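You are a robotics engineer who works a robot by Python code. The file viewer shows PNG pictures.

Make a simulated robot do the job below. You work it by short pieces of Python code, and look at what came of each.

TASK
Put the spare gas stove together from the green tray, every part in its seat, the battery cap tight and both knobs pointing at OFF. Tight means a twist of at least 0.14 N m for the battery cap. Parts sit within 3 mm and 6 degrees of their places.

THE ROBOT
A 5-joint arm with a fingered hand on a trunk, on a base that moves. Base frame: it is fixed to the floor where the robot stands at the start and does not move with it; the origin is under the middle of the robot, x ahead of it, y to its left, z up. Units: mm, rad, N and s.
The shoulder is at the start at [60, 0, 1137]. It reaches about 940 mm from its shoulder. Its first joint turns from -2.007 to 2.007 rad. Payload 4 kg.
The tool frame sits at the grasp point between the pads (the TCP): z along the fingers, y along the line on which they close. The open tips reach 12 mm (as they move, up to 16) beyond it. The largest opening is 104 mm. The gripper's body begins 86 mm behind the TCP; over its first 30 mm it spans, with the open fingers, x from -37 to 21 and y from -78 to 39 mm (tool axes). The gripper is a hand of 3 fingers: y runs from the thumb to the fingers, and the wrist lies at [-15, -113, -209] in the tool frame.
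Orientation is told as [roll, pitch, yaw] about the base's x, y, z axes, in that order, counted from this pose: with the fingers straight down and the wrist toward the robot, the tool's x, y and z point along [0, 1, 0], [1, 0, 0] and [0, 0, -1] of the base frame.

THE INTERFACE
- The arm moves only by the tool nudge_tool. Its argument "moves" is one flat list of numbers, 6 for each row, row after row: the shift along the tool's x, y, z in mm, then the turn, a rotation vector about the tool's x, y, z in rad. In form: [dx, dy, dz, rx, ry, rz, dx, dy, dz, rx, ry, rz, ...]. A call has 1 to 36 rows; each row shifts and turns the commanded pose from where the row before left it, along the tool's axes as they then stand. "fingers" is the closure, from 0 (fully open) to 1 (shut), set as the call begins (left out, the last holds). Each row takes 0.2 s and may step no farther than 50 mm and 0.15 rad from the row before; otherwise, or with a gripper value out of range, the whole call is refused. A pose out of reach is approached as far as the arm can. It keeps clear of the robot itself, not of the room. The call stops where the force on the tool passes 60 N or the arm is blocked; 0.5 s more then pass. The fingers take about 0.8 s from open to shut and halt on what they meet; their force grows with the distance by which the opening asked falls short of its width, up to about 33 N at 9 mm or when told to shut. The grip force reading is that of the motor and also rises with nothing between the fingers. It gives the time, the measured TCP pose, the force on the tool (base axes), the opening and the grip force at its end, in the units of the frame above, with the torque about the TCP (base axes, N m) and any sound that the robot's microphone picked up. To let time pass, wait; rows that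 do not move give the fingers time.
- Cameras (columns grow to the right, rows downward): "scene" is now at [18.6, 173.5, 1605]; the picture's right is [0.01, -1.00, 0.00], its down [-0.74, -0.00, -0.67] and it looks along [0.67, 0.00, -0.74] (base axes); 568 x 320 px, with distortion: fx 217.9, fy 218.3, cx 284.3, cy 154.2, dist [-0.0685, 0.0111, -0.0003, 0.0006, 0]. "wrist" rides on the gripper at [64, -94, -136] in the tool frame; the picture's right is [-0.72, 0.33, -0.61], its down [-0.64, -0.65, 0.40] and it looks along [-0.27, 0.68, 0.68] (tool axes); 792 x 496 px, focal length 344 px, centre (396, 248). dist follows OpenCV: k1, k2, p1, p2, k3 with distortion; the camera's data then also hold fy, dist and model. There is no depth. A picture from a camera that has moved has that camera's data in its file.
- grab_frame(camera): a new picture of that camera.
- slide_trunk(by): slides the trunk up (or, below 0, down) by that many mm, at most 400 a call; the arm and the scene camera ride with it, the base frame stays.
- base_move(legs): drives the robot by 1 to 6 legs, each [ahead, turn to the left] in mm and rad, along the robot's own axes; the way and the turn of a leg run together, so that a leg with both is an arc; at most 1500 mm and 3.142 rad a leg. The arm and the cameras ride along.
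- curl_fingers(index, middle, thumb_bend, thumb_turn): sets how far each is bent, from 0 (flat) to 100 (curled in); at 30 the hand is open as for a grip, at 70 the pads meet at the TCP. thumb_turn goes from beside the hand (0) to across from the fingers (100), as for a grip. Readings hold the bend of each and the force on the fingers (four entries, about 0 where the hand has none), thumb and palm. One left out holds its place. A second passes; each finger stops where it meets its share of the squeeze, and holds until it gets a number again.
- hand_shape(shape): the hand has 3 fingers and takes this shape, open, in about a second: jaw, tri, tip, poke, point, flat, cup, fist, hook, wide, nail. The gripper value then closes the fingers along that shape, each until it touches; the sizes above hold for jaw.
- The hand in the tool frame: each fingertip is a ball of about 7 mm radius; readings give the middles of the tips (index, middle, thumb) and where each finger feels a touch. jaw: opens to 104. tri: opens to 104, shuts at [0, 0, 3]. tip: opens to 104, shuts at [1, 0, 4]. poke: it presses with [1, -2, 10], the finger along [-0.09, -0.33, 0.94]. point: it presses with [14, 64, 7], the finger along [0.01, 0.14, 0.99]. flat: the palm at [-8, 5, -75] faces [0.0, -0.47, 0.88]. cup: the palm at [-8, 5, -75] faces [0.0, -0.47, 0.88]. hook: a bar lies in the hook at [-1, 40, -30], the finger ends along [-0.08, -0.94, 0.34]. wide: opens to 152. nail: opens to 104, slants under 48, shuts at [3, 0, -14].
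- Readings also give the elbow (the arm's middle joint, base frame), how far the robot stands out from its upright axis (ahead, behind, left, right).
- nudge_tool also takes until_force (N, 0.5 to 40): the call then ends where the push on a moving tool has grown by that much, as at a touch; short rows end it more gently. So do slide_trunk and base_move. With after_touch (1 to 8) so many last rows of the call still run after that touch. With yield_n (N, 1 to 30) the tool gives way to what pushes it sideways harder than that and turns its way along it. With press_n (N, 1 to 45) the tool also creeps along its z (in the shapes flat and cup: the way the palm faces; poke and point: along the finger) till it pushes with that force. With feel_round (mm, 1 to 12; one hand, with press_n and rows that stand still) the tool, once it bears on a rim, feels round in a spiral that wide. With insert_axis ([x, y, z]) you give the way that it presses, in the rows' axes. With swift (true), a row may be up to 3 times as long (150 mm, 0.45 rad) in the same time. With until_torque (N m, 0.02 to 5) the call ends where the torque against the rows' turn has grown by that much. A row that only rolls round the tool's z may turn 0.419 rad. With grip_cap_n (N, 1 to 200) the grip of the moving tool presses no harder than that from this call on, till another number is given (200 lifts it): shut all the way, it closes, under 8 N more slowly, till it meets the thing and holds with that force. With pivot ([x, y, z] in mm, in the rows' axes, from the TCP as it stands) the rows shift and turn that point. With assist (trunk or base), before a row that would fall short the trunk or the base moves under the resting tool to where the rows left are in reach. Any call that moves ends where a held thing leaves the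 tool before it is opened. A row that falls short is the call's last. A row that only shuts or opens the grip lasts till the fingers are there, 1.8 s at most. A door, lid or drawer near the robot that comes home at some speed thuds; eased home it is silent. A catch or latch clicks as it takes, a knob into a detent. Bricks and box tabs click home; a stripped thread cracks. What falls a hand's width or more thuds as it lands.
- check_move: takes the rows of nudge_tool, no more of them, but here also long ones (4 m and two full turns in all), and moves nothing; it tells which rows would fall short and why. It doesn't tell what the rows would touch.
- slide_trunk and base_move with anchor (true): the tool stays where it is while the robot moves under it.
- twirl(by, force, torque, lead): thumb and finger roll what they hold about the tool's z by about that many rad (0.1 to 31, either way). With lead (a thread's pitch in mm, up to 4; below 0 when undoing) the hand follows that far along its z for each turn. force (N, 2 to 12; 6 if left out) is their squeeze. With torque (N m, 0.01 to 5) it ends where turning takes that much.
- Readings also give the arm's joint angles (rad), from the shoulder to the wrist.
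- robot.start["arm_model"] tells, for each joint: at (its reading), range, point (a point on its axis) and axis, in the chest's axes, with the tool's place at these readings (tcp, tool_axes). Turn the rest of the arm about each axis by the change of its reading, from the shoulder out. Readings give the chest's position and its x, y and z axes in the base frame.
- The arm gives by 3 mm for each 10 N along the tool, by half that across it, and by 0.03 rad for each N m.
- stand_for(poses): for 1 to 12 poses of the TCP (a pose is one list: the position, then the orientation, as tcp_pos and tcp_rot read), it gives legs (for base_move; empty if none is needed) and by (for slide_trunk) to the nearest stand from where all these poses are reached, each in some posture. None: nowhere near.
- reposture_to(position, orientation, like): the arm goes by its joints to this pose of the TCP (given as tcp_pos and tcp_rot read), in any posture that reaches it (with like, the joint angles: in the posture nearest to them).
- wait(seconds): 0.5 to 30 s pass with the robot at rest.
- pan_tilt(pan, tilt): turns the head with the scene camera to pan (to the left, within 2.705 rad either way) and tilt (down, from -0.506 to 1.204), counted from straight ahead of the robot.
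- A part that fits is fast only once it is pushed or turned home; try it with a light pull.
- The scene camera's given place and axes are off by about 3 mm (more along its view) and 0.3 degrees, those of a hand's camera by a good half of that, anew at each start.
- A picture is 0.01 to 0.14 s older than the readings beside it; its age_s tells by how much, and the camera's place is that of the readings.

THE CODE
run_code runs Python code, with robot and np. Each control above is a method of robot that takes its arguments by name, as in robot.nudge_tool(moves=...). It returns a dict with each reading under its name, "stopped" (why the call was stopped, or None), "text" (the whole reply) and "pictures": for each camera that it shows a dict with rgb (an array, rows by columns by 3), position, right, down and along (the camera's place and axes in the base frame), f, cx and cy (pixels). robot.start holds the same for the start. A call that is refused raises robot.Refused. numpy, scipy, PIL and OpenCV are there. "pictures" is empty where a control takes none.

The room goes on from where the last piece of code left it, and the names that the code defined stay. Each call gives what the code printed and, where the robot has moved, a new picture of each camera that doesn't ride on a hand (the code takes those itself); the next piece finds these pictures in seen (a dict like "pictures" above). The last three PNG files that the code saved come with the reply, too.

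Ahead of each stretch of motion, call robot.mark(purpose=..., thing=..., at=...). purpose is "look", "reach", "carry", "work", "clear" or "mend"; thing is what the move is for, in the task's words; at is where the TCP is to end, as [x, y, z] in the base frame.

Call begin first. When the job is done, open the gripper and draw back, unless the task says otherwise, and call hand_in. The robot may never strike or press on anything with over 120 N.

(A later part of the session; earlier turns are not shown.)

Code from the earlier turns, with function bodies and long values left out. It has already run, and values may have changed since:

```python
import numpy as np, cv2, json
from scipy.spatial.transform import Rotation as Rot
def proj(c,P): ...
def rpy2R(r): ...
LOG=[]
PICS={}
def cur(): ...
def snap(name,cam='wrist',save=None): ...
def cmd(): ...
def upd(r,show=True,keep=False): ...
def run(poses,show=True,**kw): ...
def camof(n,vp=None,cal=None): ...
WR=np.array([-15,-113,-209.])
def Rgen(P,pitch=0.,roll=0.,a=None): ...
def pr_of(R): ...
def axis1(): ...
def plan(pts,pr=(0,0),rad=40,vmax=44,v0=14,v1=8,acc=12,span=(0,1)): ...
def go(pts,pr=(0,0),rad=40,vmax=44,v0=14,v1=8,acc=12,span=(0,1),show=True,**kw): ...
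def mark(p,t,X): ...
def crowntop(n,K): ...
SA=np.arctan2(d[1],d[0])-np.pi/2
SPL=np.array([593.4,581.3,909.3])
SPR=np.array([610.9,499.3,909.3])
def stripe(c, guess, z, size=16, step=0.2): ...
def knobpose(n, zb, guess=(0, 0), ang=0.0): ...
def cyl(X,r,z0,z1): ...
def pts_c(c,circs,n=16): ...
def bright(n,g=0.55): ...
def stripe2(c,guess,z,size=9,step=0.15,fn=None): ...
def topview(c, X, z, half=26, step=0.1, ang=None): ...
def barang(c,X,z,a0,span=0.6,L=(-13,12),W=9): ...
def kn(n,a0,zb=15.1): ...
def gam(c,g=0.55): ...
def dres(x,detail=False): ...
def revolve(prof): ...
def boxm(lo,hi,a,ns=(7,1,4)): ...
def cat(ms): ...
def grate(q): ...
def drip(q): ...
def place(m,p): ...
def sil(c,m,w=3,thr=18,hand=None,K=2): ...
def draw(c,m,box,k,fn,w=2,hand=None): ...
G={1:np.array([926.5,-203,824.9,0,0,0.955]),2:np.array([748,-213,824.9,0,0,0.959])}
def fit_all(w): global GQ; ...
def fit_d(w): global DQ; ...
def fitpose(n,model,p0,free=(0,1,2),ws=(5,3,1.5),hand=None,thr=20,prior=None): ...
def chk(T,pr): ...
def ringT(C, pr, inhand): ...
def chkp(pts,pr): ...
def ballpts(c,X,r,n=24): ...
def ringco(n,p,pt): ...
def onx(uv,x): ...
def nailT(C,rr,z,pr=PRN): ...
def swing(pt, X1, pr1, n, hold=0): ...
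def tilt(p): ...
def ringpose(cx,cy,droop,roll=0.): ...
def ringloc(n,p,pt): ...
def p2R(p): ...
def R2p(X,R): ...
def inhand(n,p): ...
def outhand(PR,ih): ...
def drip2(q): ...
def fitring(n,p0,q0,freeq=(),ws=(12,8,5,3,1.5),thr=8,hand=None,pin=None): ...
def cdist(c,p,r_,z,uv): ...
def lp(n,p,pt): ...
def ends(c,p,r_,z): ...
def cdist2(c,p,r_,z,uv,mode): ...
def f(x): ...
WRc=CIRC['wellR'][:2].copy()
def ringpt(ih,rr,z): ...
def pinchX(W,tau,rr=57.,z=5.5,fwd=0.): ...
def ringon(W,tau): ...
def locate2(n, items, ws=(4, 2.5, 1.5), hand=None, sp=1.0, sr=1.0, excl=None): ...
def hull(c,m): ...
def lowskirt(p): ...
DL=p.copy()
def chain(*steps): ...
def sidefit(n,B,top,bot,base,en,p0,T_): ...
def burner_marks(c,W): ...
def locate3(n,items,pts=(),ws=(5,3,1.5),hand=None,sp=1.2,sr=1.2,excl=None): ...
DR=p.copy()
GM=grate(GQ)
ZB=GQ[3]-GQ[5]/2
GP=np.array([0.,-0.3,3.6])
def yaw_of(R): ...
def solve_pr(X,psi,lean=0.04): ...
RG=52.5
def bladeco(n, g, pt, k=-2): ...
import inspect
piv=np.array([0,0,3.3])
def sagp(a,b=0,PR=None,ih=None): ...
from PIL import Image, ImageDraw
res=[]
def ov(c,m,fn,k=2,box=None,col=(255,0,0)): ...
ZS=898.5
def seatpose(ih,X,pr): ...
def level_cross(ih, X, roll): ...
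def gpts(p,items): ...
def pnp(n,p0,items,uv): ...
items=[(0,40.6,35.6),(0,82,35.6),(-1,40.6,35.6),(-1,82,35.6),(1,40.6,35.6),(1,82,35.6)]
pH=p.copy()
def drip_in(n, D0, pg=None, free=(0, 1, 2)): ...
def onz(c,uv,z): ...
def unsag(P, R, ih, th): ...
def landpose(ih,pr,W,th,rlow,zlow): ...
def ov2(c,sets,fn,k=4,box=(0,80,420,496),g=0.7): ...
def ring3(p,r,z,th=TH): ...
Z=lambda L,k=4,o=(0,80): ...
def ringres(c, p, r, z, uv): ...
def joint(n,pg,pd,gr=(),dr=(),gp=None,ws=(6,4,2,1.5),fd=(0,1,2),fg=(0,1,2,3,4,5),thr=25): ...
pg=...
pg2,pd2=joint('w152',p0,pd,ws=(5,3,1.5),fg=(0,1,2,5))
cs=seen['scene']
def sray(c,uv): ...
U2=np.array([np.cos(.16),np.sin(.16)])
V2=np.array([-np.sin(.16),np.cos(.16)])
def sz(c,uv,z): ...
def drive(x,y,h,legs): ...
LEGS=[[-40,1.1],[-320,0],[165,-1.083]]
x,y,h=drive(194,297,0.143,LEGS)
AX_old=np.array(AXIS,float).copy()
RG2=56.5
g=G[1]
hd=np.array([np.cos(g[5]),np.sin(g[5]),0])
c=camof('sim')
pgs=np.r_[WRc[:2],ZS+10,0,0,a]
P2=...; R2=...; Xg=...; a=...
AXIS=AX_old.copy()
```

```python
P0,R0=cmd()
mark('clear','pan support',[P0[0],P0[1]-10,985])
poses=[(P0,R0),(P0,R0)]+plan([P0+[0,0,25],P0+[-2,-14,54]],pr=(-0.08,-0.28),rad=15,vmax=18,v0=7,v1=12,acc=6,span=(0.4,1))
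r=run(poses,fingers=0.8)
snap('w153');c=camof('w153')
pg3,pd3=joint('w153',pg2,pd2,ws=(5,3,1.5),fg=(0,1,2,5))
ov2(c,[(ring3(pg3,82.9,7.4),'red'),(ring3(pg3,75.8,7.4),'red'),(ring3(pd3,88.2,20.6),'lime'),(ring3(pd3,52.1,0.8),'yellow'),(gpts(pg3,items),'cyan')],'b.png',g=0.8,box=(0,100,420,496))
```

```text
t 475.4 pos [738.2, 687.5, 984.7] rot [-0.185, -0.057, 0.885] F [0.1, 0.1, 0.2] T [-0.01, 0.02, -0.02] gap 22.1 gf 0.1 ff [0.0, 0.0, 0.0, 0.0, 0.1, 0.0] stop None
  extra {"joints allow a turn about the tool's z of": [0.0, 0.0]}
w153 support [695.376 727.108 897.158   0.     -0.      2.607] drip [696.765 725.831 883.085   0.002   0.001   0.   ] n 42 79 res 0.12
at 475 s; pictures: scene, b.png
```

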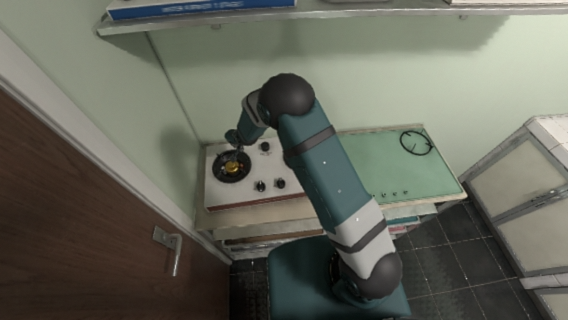

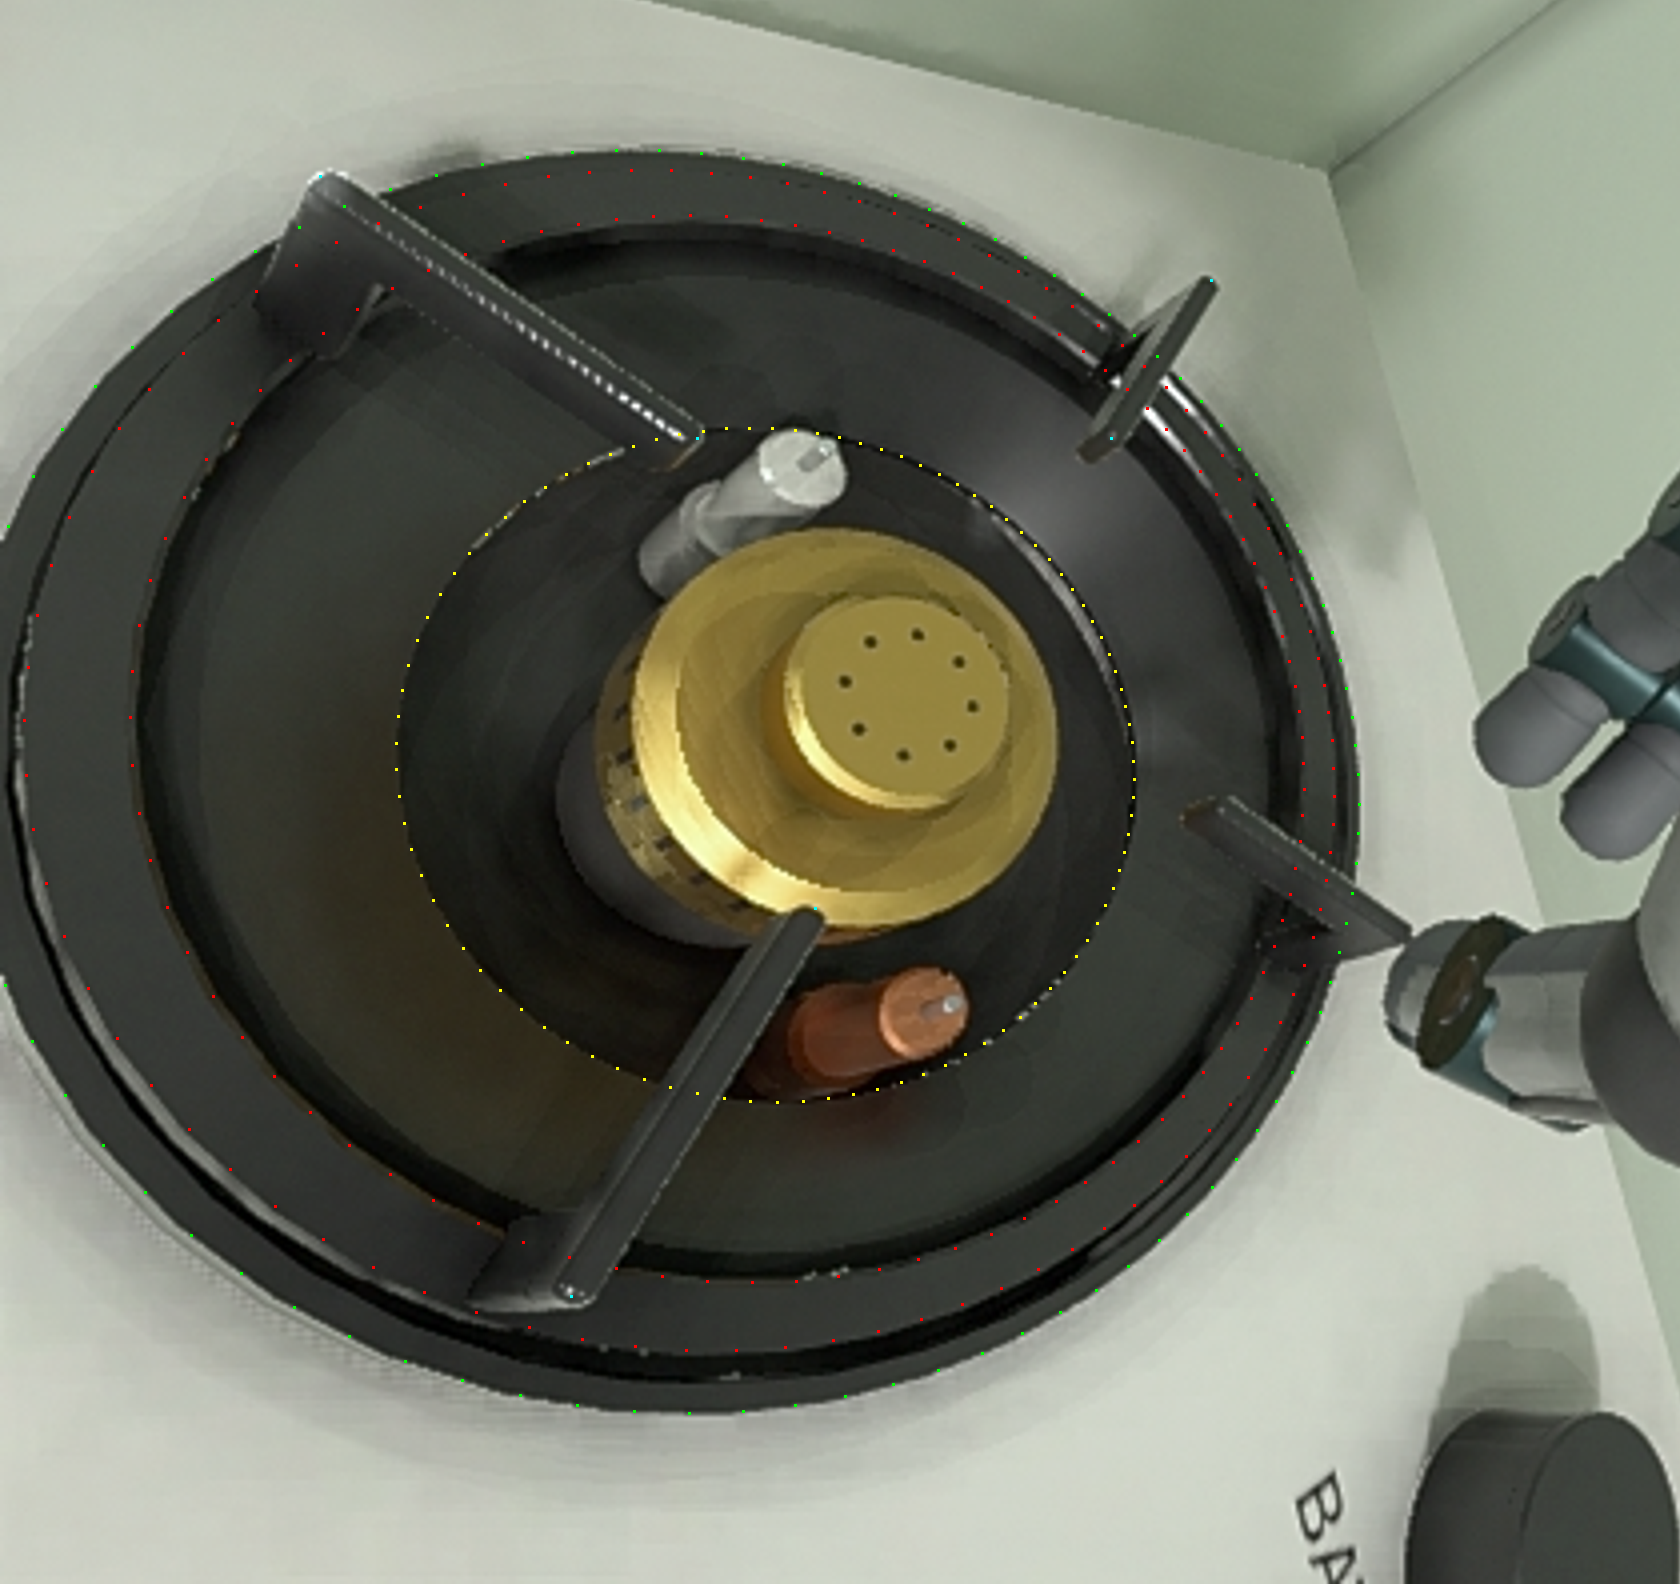

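```python
holes=Z([(870,641),(917,634),(958,661),(972,706),(949,745),(903,754),(858,729),(845,681)],o=(0,100))
cc=np.mean([onz(c,u,912+pd3[2]-DL[2]) for u in holes],0);print('cap',cc.round(1),'drip-cap',(pd3[:2]-cc[:2]).round(1),'support-cap',(pg3[:2]-cc[:2]).round(1))
mark('reach','pan support',[895,-245,860])
r=go([[712,600,1000],[706,520,1002]],pr=(0,-0.05),rad=40,vmax=40,v0=20,v1=24,acc=10)
snap('w154',save='a.png')
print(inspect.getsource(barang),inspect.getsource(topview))
```

```text
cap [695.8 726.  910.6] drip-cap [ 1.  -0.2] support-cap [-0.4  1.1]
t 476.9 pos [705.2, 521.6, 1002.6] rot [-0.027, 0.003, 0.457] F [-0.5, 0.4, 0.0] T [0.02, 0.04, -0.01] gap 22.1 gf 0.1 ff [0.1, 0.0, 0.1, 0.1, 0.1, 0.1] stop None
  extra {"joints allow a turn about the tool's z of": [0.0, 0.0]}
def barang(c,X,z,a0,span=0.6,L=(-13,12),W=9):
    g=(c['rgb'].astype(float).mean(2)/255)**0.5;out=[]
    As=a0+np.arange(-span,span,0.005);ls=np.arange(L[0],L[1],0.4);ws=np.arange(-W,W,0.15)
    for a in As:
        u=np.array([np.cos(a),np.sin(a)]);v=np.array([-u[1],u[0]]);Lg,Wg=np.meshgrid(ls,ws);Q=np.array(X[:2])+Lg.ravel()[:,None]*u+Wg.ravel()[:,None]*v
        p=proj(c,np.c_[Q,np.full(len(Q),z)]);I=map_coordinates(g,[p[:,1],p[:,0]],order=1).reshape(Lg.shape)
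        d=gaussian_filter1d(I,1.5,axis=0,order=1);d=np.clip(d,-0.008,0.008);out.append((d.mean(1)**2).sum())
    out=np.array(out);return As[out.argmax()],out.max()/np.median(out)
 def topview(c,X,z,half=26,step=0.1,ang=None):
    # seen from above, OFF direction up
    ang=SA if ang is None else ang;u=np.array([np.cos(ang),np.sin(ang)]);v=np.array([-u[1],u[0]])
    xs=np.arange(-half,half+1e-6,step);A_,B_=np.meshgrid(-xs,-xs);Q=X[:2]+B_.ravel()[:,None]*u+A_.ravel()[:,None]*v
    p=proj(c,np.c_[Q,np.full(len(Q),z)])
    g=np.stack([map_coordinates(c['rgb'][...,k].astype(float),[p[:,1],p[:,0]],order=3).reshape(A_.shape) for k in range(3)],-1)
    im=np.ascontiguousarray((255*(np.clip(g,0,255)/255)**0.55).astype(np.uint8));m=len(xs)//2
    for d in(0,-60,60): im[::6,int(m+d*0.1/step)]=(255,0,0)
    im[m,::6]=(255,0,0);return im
at 477 s; pictures: scene, a.png
```

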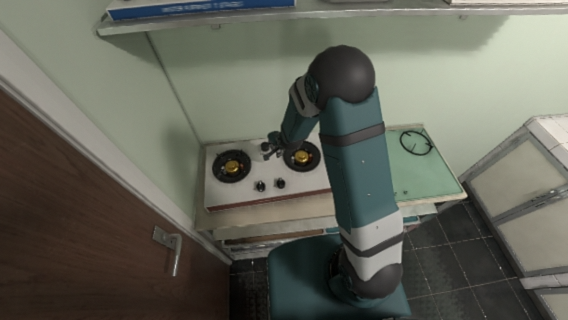

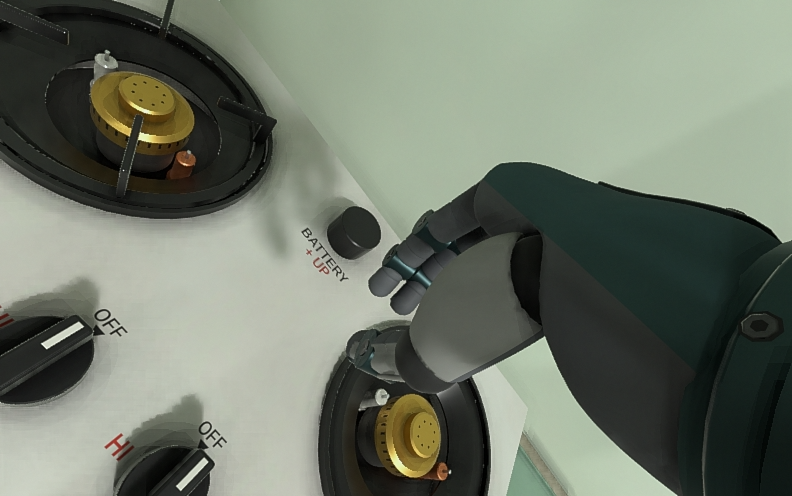

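```python
c=camof('w154')
for X in (SPL,SPR): a,q=barang(c,X,928,SA,0.3,L=(-8,14));print('off by deg',np.degrees(a-SA).round(1),q)
def stripe(c,X):
    g=c['rgb'].astype(float).mean(2);u=np.array([np.cos(SA),np.sin(SA)]);q=proj(c,[np.r_[X[:2]+u*10,928]])[0]
    from scipy.ndimage import label
    L,n=label(g>120);ys,xs=np.where(L==L[int(q[1]),int(q[0])]);W=np.array([onz(c,(x,y),928)[:2] for x,y in zip(xs,ys)])
    w,v=np.linalg.eigh(np.cov(W.T));d=v[:,1]*np.sign(v[:,1]@u);print(len(xs),'stripe deg',np.degrees(np.arctan2(d[1],d[0])-SA).round(1))
for X in (SPL,SPR): stripe(c,np.array(X))
Image.fromarray(np.hstack([topview(c,np.array(SPL),928,half=34),topview(c,np.array(SPR),928,half=34)])).save('a.png')
```

```text
off by deg 2.6 6.27917914433163
off by deg 0.0 3.6519252330223324
331 stripe deg 2.4
281 stripe deg -0.6
at 477 s; pictures: a.png
```

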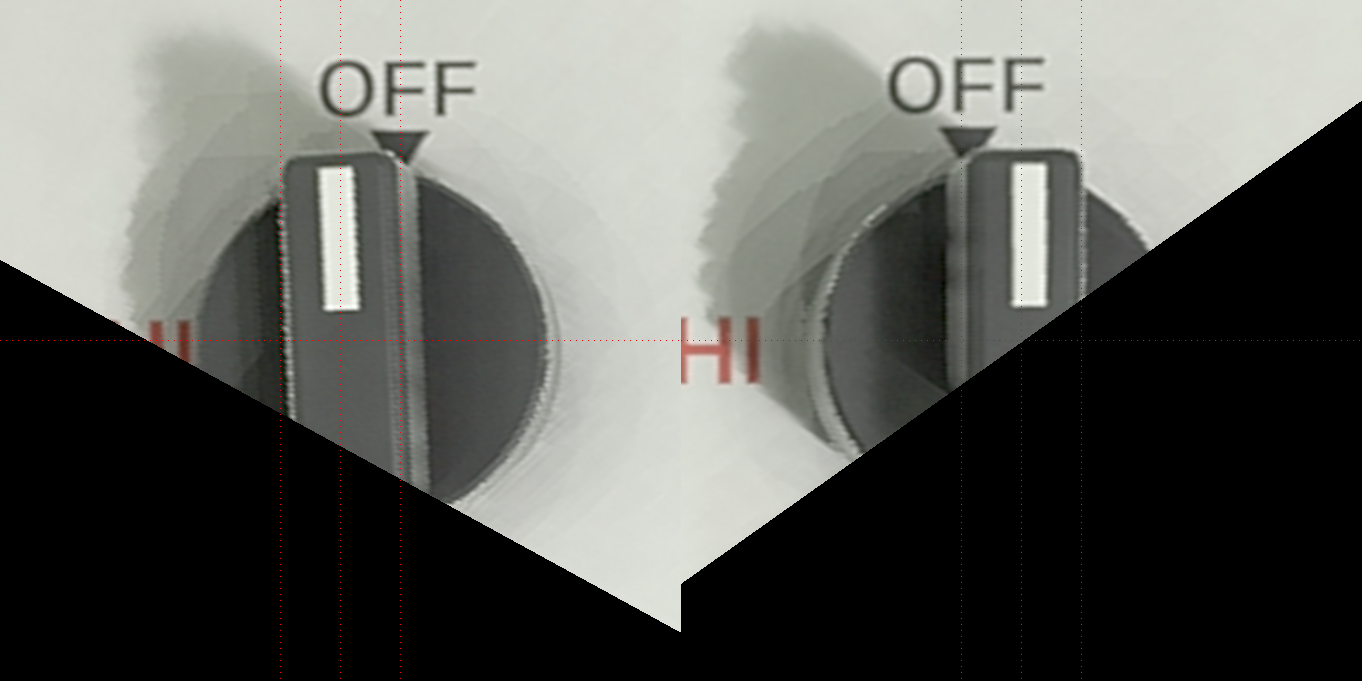

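```python
LEGS=[[-40,1.15],[-375,0],[215,-1.133]]
drive(194,297,0.143,LEGS)
r=go([[730,300,1002],[796,49,1000]],pr=(-0.04,-0.03),rad=120,vmax=46,v0=26,v1=12,acc=12)
print(r['robot x, y, heading'],r['stands out'],r['elbow'])
r=robot.base_move(legs=LEGS[:2]);upd(r,True);print(r['robot x, y, heading'],r['stopped'])
```

```text
166 272 1.293 table 207 242
   63 -89 1.293 table 48 -97
   215 47 0.16 table 220 12
t 480.3 pos [795.6, 49.6, 1000.2] rot [-0.02, -0.036, -0.437] F [0.4, -0.3, 0.0] T [-0.01, -0.03, -0.02] gap 22.1 gf 0.1 ff [0.1, 0.0, 0.1, 0.0, 0.0, 0.0] stop None
  extra {"joints allow a turn about the tool's z of": [0.0, 0.0]}
[193.8, 299.5, 0.143] [605.0, 286.0, 326.0, 377.0] [488.3, 184.8, 1488.9]
t 485.9 pos [526.0, 372.6, 1001.2] rot [-0.022, -0.038, 0.759] F [-0.4, 0.1, -0.3] T [0.03, 0.0, 0.0] gap 22.1 gf 0.1 ff [0.1, 0.1, 0.0, 0.1, 0.2, 0.0] stop None
[77.0, -97.5, 1.337] None
at 486 s; pictures: scene
```

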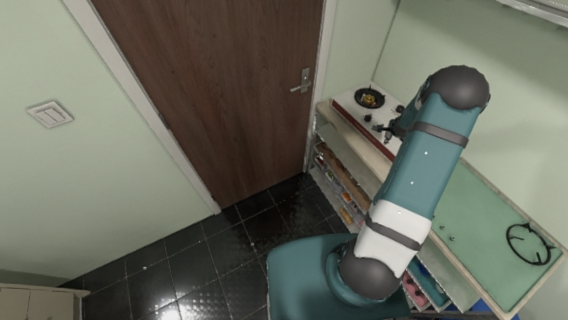

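```python
drive(77,-97.5,1.337,[[196,-1.15]])
r=robot.base_move(legs=[[196,-1.15]]);upd(r,True);print(r['text'])
```

```text
211 30 0.187 table 213 -4
t 489.2 pos [829.0, -165.3, 1000.8] rot [-0.02, -0.037, -0.365] F [0.0, -0.5, 0.8] T [0.0, -0.01, -0.04] gap 22.1 gf 0.0 ff [0.0, 0.0, 0.0, 0.1, 0.1, 0.1] stop None
time: 489.2
tcp_pos: [829.0, -165.3, 1000.8]
tcp_rot: [-0.02, -0.037, -0.365]
contact_force: [0.0, -0.5, 0.8]
wrist_torque: [0.0, -0.01, -0.04]
finger_gap: 22.1
grasp_force: 0.0
shape: jaw
bend: [62.0, 62.0, 61.0, 100.0]
finger forces: [0.0, 0.0, 0.0, 0.1, 0.1, 0.1]
fingertips: [[6.0, 18.3, 4.3], [-10.8, 17.9, 3.5], [0.1, -19.7, 3.2]]
joint angles: [0.606, 0.759, 0.0, 1.833, 0.0, -0.133, -0.033]
elbow: [514.0, -48.7, 1488.8]
trunk travel left (down, up): [-781.0, 209.0]
robot x, y, heading: [212.9, 35.8, 0.214]
stands out: [605.0, 286.0, 326.0, 376.0]
chest position: [211.7, 39.2, 1267.9]
chest axes: [[0.9773, 0.2117, 0.0003], [-0.2117, 0.9773, -0.0001], [-0.0003, 0.0001, 1.0]]
head pan, tilt: [-0.099, 0.949]
at 489 s; pictures: scene
```

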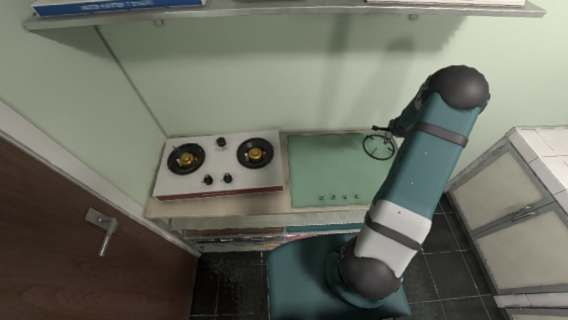

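```python
AXIS=np.array([270.9,50.2])
P,R=cur();pr=pr_of(R);print(pr,'yaw err',yaw_of(Rgen(P,*pr))-yaw_of(R))
# same check with the joint reading: heading + first joint against the direction of the elbow
for l in [LOG[-1]]+[l for l in LOG[-12:-2:2]]:
    ax=AXIS if l is LOG[-1] else AX_old;e=np.array(l['elbow'][:2])-ax;t=np.array(l['tcp_pos'][:2])-ax
    Rr=rpy2R(l['tcp_rot']);w=(np.array(l['tcp_pos'])+Rr@WR)[:2]-ax
    print(round(l['robot x, y, heading'][2]-l['joint angles'][0]+0.0,3),round(np.arctan2(e[1],e[0]),3),round(np.arctan2(w[1],w[0]),3),round(yaw_of(Rgen(np.array(l['tcp_pos']),*pr_of(Rr),a=ax))-yaw_of(Rr),4))
snap('w155');g1=fitpose('w155',GM,G[1],free=(0,1,2,5),ws=(6,3,1.5))
ov(camof('w155'),place(GM,g1)[1],'a.png')
```

```text
[-0.037 -0.032] yaw err -0.0013671139067662486
-0.392 -0.386 -0.392 -0.0014
Traceback (most recent call last):
  File "code223", line 5, in <module>
    ax=AXIS if l is LOG[-1] else AX_old;e=np.array(l['elbow'][:2])-ax;t=np.array(l['tcp_pos'][:2])-ax
                                          ~~~~~~~~~~~~~~~~~~~~~~~~^~~
ValueError: operands could not be broadcast together with shapes (2,) (3,)
at 489 s; pictures: none, as the robot has not moved
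```

```python
snap('w155');g1=fitpose('w155',GM,G[1],free=(0,1,2,5),ws=(6,3,1.5))
ov(camof('w155'),place(GM,g1)[1],'a.png')
g=G[1];hd=np.array([np.cos(g[5]),np.sin(g[5]),0]);Xg=g[:3]-51*hd+[0,0,ZB]
for mis in (0,0.1,0.2,0.3):
    P,pr=solve_pr(Xg,g[5]-np.pi/2+mis);R=Rgen(P,*pr);print('mis %.2f pr %s xup %.2f rad %d'%(mis,np.round(pr,3),R[2,0],np.linalg.norm(P[:2]-AXIS)),P.round(1))
for dy in (0,0.05,0.1):
    a=SA+np.pi/4-dy;Xp=np.r_[WRc[:2]-RG*np.array([-np.sin(a),np.cos(a)]),ZS+ZB]
    P2,pr2=solve_pr(Xp,a);R2=Rgen(P2,*pr2);print(dy,'place roll %.2f xup %.2f rad %d'%(pr2[1],R2[2,0],np.linalg.norm(P2[:2]-AXIS)))
```

```text
w155 pose [ 924.761 -202.605  823.811    0.       0.       0.947] tool [  2.95  96.15 180.65] n 290 res 0.18 sd [0.122 0.096 0.2   0.001]
mis 0.00 pr [-0.049  0.193] xup 0.12 rad 691 [ 896.  -244.5  859.8]
mis 0.10 pr [-0.041  0.075] xup 0.05 rad 691 [ 896.2 -244.2  859.8]
mis 0.20 pr [-0.04  -0.042] xup -0.03 rad 691 [ 896.4 -244.   859.8]
mis 0.30 pr [-0.046 -0.159] xup -0.10 rad 691 [ 896.4 -243.7  859.8]
0 place roll -0.55 xup -0.36 rad 630
0.05 place roll -0.49 xup -0.32 rad 628
0.1 place roll -0.43 xup -0.28 rad 625
at 489 s; pictures: a.png
```

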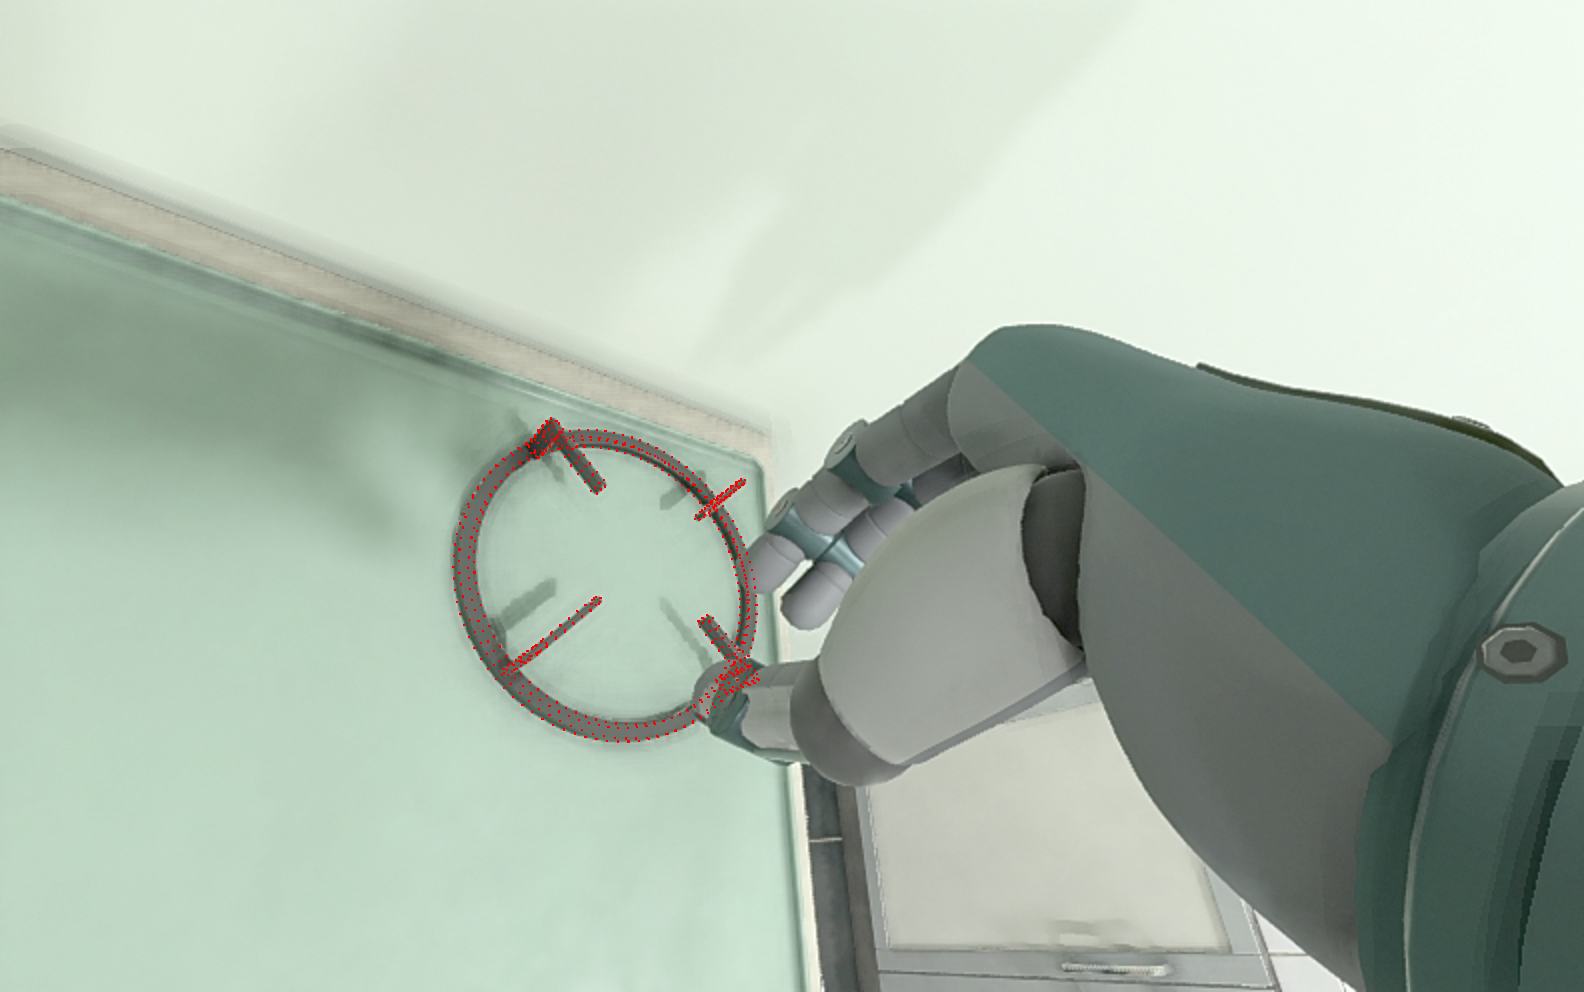

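```python
g=(G[1]+g1)/2;RG=51.0
def griptarget(g,mis=0.2):
    hd=np.array([np.cos(g[5]),np.sin(g[5]),0]);return g[:3]-RG*hd+[0,0,ZB]
Xg=griptarget(g);Pg,PRG1=solve_pr(Xg,g[5]-np.pi/2+0.2)
mark('reach','pan support',Pg)
r=go([Pg+[-8,10,60],Pg+[0,0,19]],pr=PRG1,rad=30,vmax=40,v0=14,v1=6,acc=10)
snap('w156');g2_=fitpose('w156',GM,g,free=(0,1,2,5),ws=(6,3,1.5))
print('GP',bladeco('w156',g2_,GP),'tips',[bladeco('w156',g2_,t) for t in r['fingertips']],'err',(camof('w156')['tcp'][0]-cmd()[0]).round(1))
ov(camof('w156'),place(GM,g2_)[1],'a.png')
```

```text
t 491.3 pos [895.2, -243.9, 878.4] rot [-0.027, -0.035, -0.427] F [-0.1, -0.5, 0.8] T [-0.03, 0.01, 0.03] gap 22.1 gf 0.1 ff [0.0, 0.0, 0.0, 0.1, 0.0, 0.0] stop None
  extra {"joints allow a turn about the tool's z of": [0.0, 0.0]}
w156 pose [ 924.23  -202.457  824.857    0.       0.       0.945] tool [51.18  7.38 52.47] n 188 res 0.22 sd [0.048 0.045 0.079 0.001]
GP [50.7  0.6 18.6] tips [array([41.2, 17.7, 18.4]), array([57.7, 20.5, 19.7]), array([ 54.4, -18.4,  18.4])] err [-0.6  0.1  0.1]
at 491 s; pictures: scene, a.png
```

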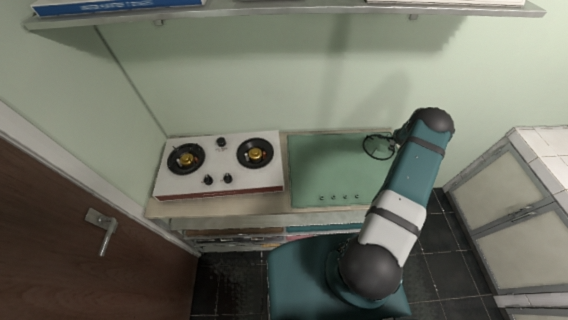

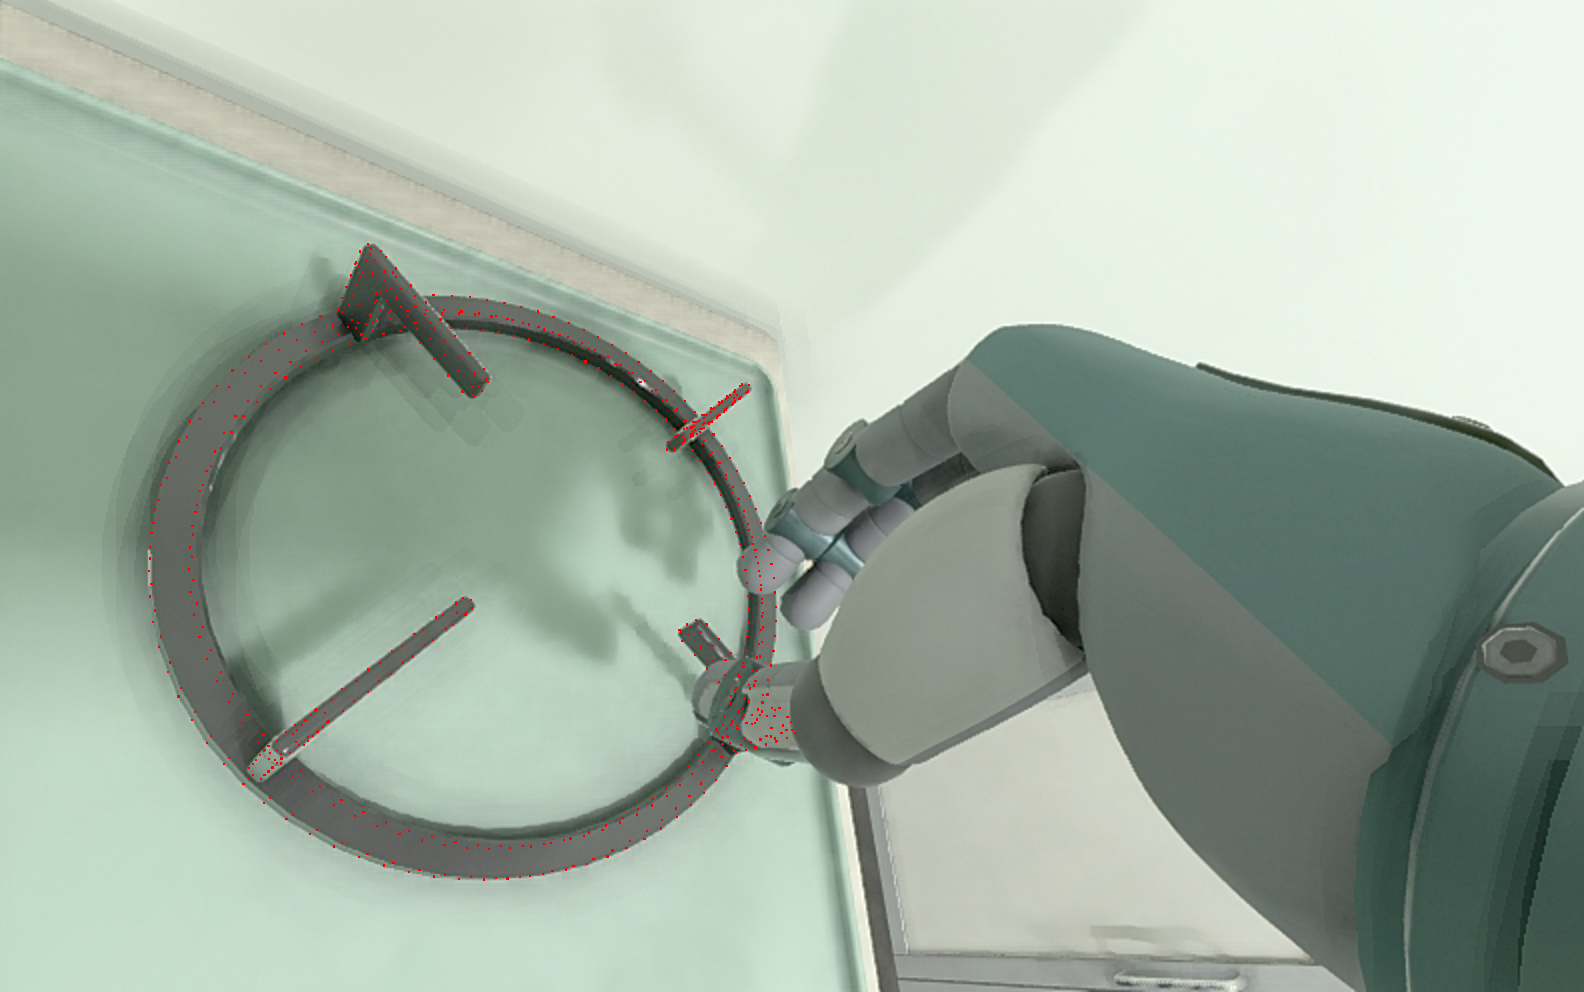

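```python
P0,R0=cmd();hd=np.array([np.cos(0.945),np.sin(0.945),0]);nd=np.array([np.sin(0.945),-np.cos(0.945),0])
d=-1.0*hd-0.6*nd
poses=[(P0+d*s+[0,0,-z],Rgen(P0+d*s,*PRG1)) for s,z in [(0.6,7),(1,14),(1,18.4)]]
r=run(poses,fingers=0.87)
snap('w157');g3=fitpose('w157',GM,g2_,free=(0,1,2,5),ws=(5,3,1.5))
print('GP',bladeco('w157',g3,GP),'tips',[bladeco('w157',g3,t) for t in r['fingertips']])
ov(camof('w157'),place(GM,g3)[1],'a.png')
```

```text
t 492.3 pos [894.8, -244.0, 859.7] rot [-0.028, -0.036, -0.425] F [0.0, -0.2, -0.1] T [0.01, 0.01, 0.01] gap 13.8 gf 0.1 ff [0.0, 0.2, 0.0, 0.0, 0.1, 0.0] stop None
  extra {"joints allow a turn about the tool's z of": [0.0, 0.0]}
w157 pose [ 923.938 -201.295  824.007    0.       0.       0.947] tool [51.91  7.65 34.55] n 179 res 0.17 sd [0.043 0.038 0.067 0.001]
GP [51.8  1.1  0.8] tips [array([44. , 11.4,  1.3]), array([59.8, 16.1,  2. ]), array([54.1, -9. ,  2.6])]
at 492 s; pictures: scene, a.png
```

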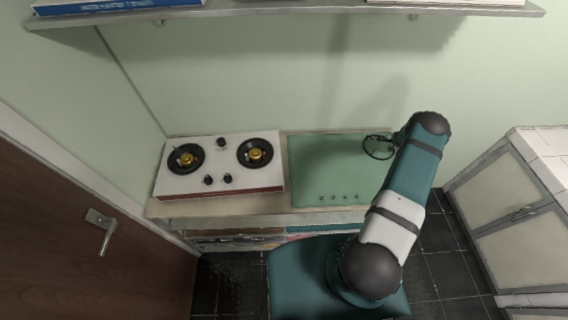

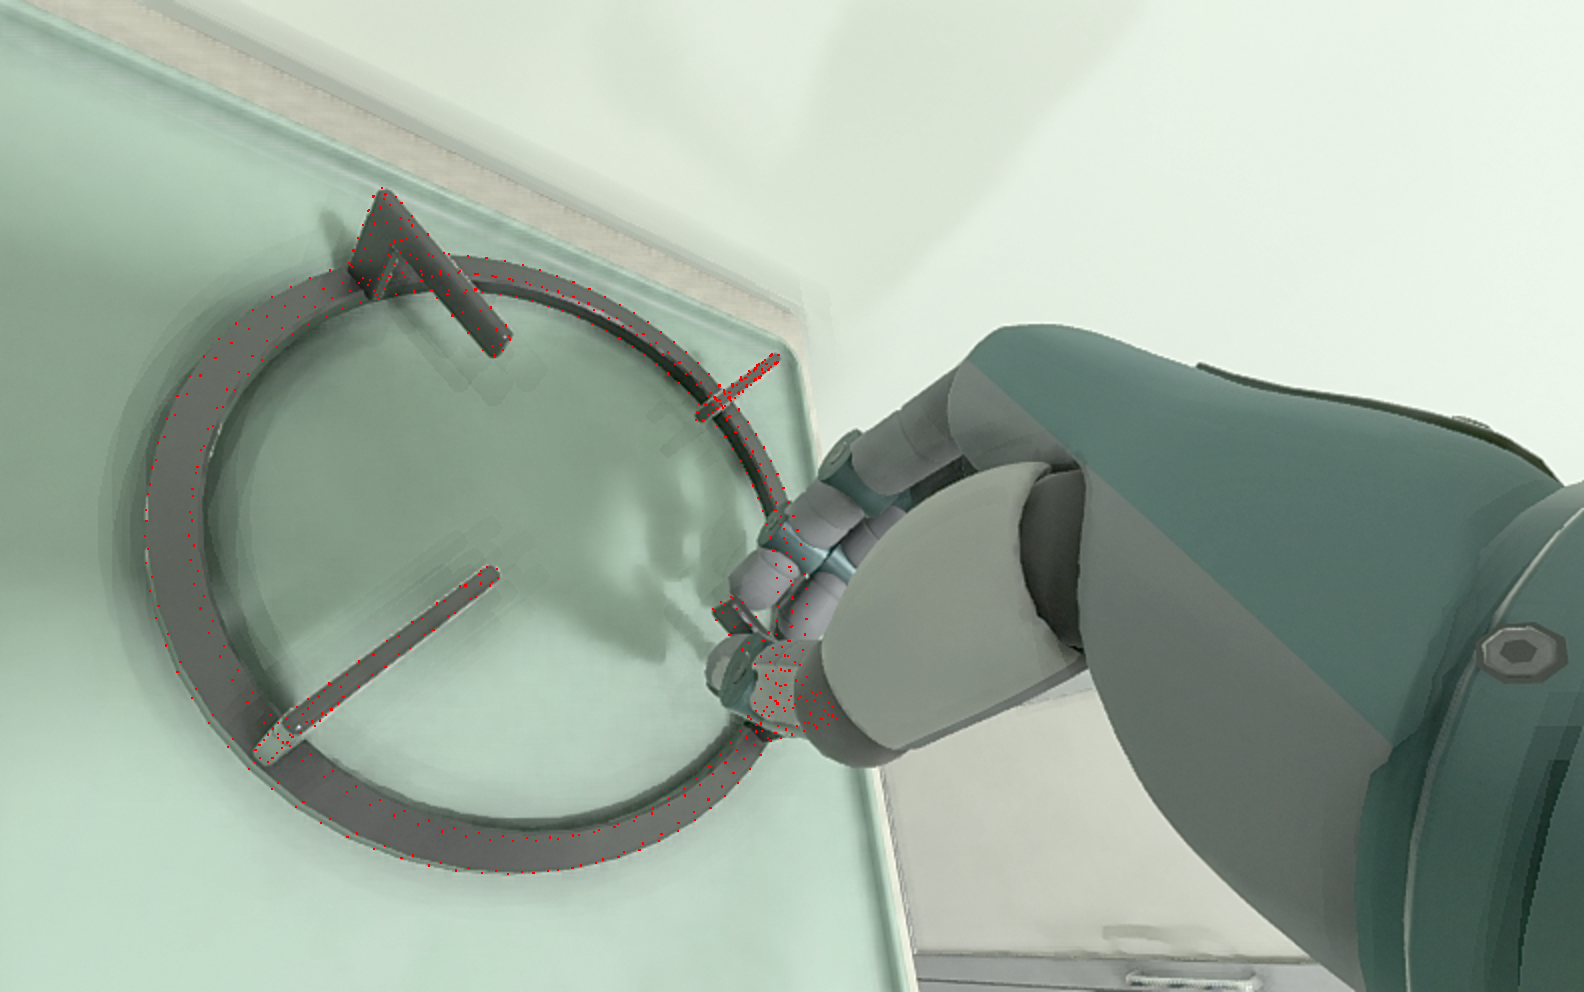

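```python
P0,R0=cmd();Q=P0-0.8*nd+[0,0,-1.4]
run([(Q,Rgen(Q,*PRG1))],show=False)
r=run([cmd()]*2,fingers=1.0,grip_cap_n=33)
snap('w158');c=camof('w158')
Xp=c['tcp'][0]+c['tcp'][1]@piv;best=[]
for da in (0,0.07,0.14,0.2):
    Rz=Rot.from_euler('z',da).as_matrix();q=g3.copy();q[:3]=Xp+Rz@(g3[:3]-Xp);q[5]+=da
    best.append(fitpose('w158',GM,q,free=(0,1,2,3,4,5),ws=(8,5,3,1.5)))
g4=best[2]
print('GP',bladeco('w158',g4,GP),'tips',[bladeco('w158',g4,t) for t in r['fingertips']])
ov(c,place(GM,g4)[1],'a.png')
```

```text
t 494.3 pos [894.7, -243.9, 857.8] rot [-0.028, -0.036, -0.425] F [0.8, -0.5, -0.3] T [-0.01, -0.01, -0.03] gap 0.4 gf 33.0 ff [20.4, 11.8, 0.0, 0.0, 31.3, 0.0] stop None
  extra {'mean force': [0.18, -0.04, -0.06], 'touch': [[6.2, 3.2, 2.8], [-6.1, 1.3, 3.8], [1.2, -3.5, 1.0]], "joints allow a turn about the tool's z of": [0.0, 0.0]}
w158 pose [ 921.611 -199.929  823.668   -0.001    0.002    1.012] tool [52.1   5.15 32.89] n 205 res 0.27 sd [0.056 0.04  0.105 0.001 0.001 0.001]
w158 pose [ 921.609 -199.923  823.674   -0.001    0.002    1.012] tool [52.1   5.15 32.89] n 199 res 0.25 sd [0.053 0.04  0.104 0.001 0.001 0.001]
w158 pose [ 921.607 -199.924  823.672   -0.001    0.002    1.012] tool [52.1   5.15 32.89] n 206 res 0.27 sd [0.056 0.04  0.104 0.001 0.001 0.001]
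w158 pose [ 917.336 -197.106  824.9     -0.025   -0.034    1.13 ] tool [52.87  0.14 31.46] n 54 res 0.17 sd [0.157 0.221 0.441 0.003 0.006 0.012]
GP [51.7  0.3 -0.9] tips [array([45.3,  5.4, -1. ]), array([56.5,  6.5, -0.2]), array([51.7, -6.7, -0.5])]
at 494 s; pictures: scene, a.png
```

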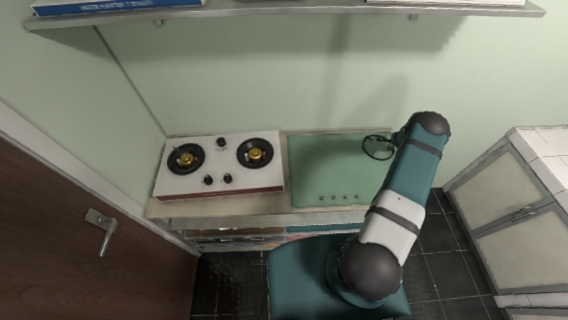

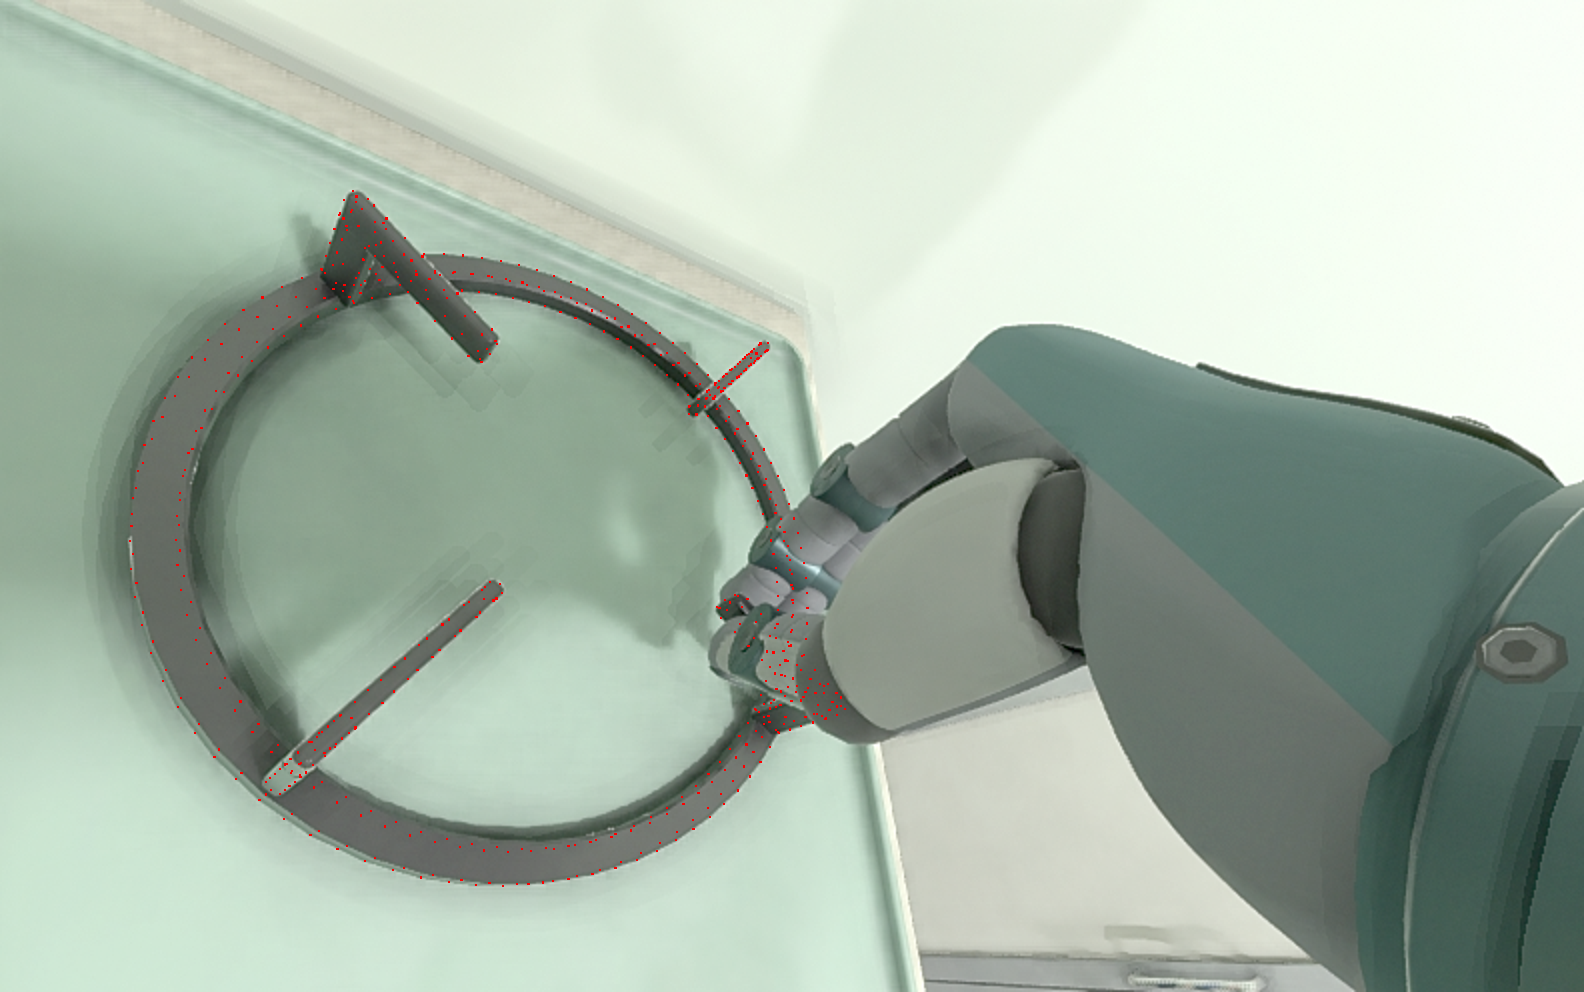

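```python
ih5=inhand('w158',g4)
mark('carry','pan support',[805,381,933])
P0,R0=cmd()
r=go([P0+[0,0,20],P0+[-4,10,44]],pr=PRG1,rad=12,vmax=12,v0=4,v1=6,acc=3)
snap('w159');c=camof('w159')
def hangfit(n,ih,As=(0,-0.08,-0.16,-0.25),Ys=(0,0.1),ws=(8,5,3,1.5)):
    import io,contextlib
    c=camof(n);out=[]
    for a in As:
        for y in Ys:
            Q=Rot.from_rotvec([0,a,0]).as_matrix()@Rot.from_rotvec([0,0,-y]).as_matrix()
            q=outhand(c['tcp'],(piv+Q@(ih[0]-piv),Q@ih[1]))
            with contextlib.redirect_stdout(io.StringIO()):
                try: p=fitpose(n,GM,q,free=(0,1,2,3,4,5),ws=ws)
                except Exception as e: continue
            out.append((len(sil(c,place(GM,p),1.0,thr=15)[0]),p))
    out.sort(key=lambda t:-t[0]);p=out[0][1];Rs=p2R(p);P,R=c['tcp']
    print([o[0] for o in out],p.round(3),'tilt',np.linalg.norm(p[3:5]).round(3),'lowest',place(GM,p)[1][:,2].min().round(1),'pinch',(Rs.T@(P+R@piv-p[:3])).round(1),'blade',(R.T@Rs[:,0]).round(3));return p
g5=hangfit('w159',ih5);print(r['fingertips'])
ov(c,place(GM,g5)[1],'a.png')
```

```text
t 496.0 pos [888.2, -233.4, 902.6] rot [-0.029, -0.036, -0.414] F [0.4, 0.4, -2.2] T [-0.07, 0.05, 0.0] gap 0.0 gf 32.8 ff [19.7, 9.2, 0.0, 0.1, 28.8, 0.1] stop None
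  extra {'touch': [[5.9, 3.1, 3.2], [-10.0, 0.2, 1.9], [1.1, -1.9, 1.9]], "joints allow a turn about the tool's z of": [0.0, 0.0]}
[171, 170, 156, 109, 108, 97, 74, 52] [ 911.504 -195.655  857.208   -0.15     0.142    1.014] tilt 0.207 lowest 840.2 pinch [-52.    1.2  32.3] blade [0.976 0.128 0.178]
[[5.7, 5.6, 3.8], [-10.4, 5.4, 3.2], [1.6, -5.7, 2.4]]
at 496 s; pictures: scene, a.png
```

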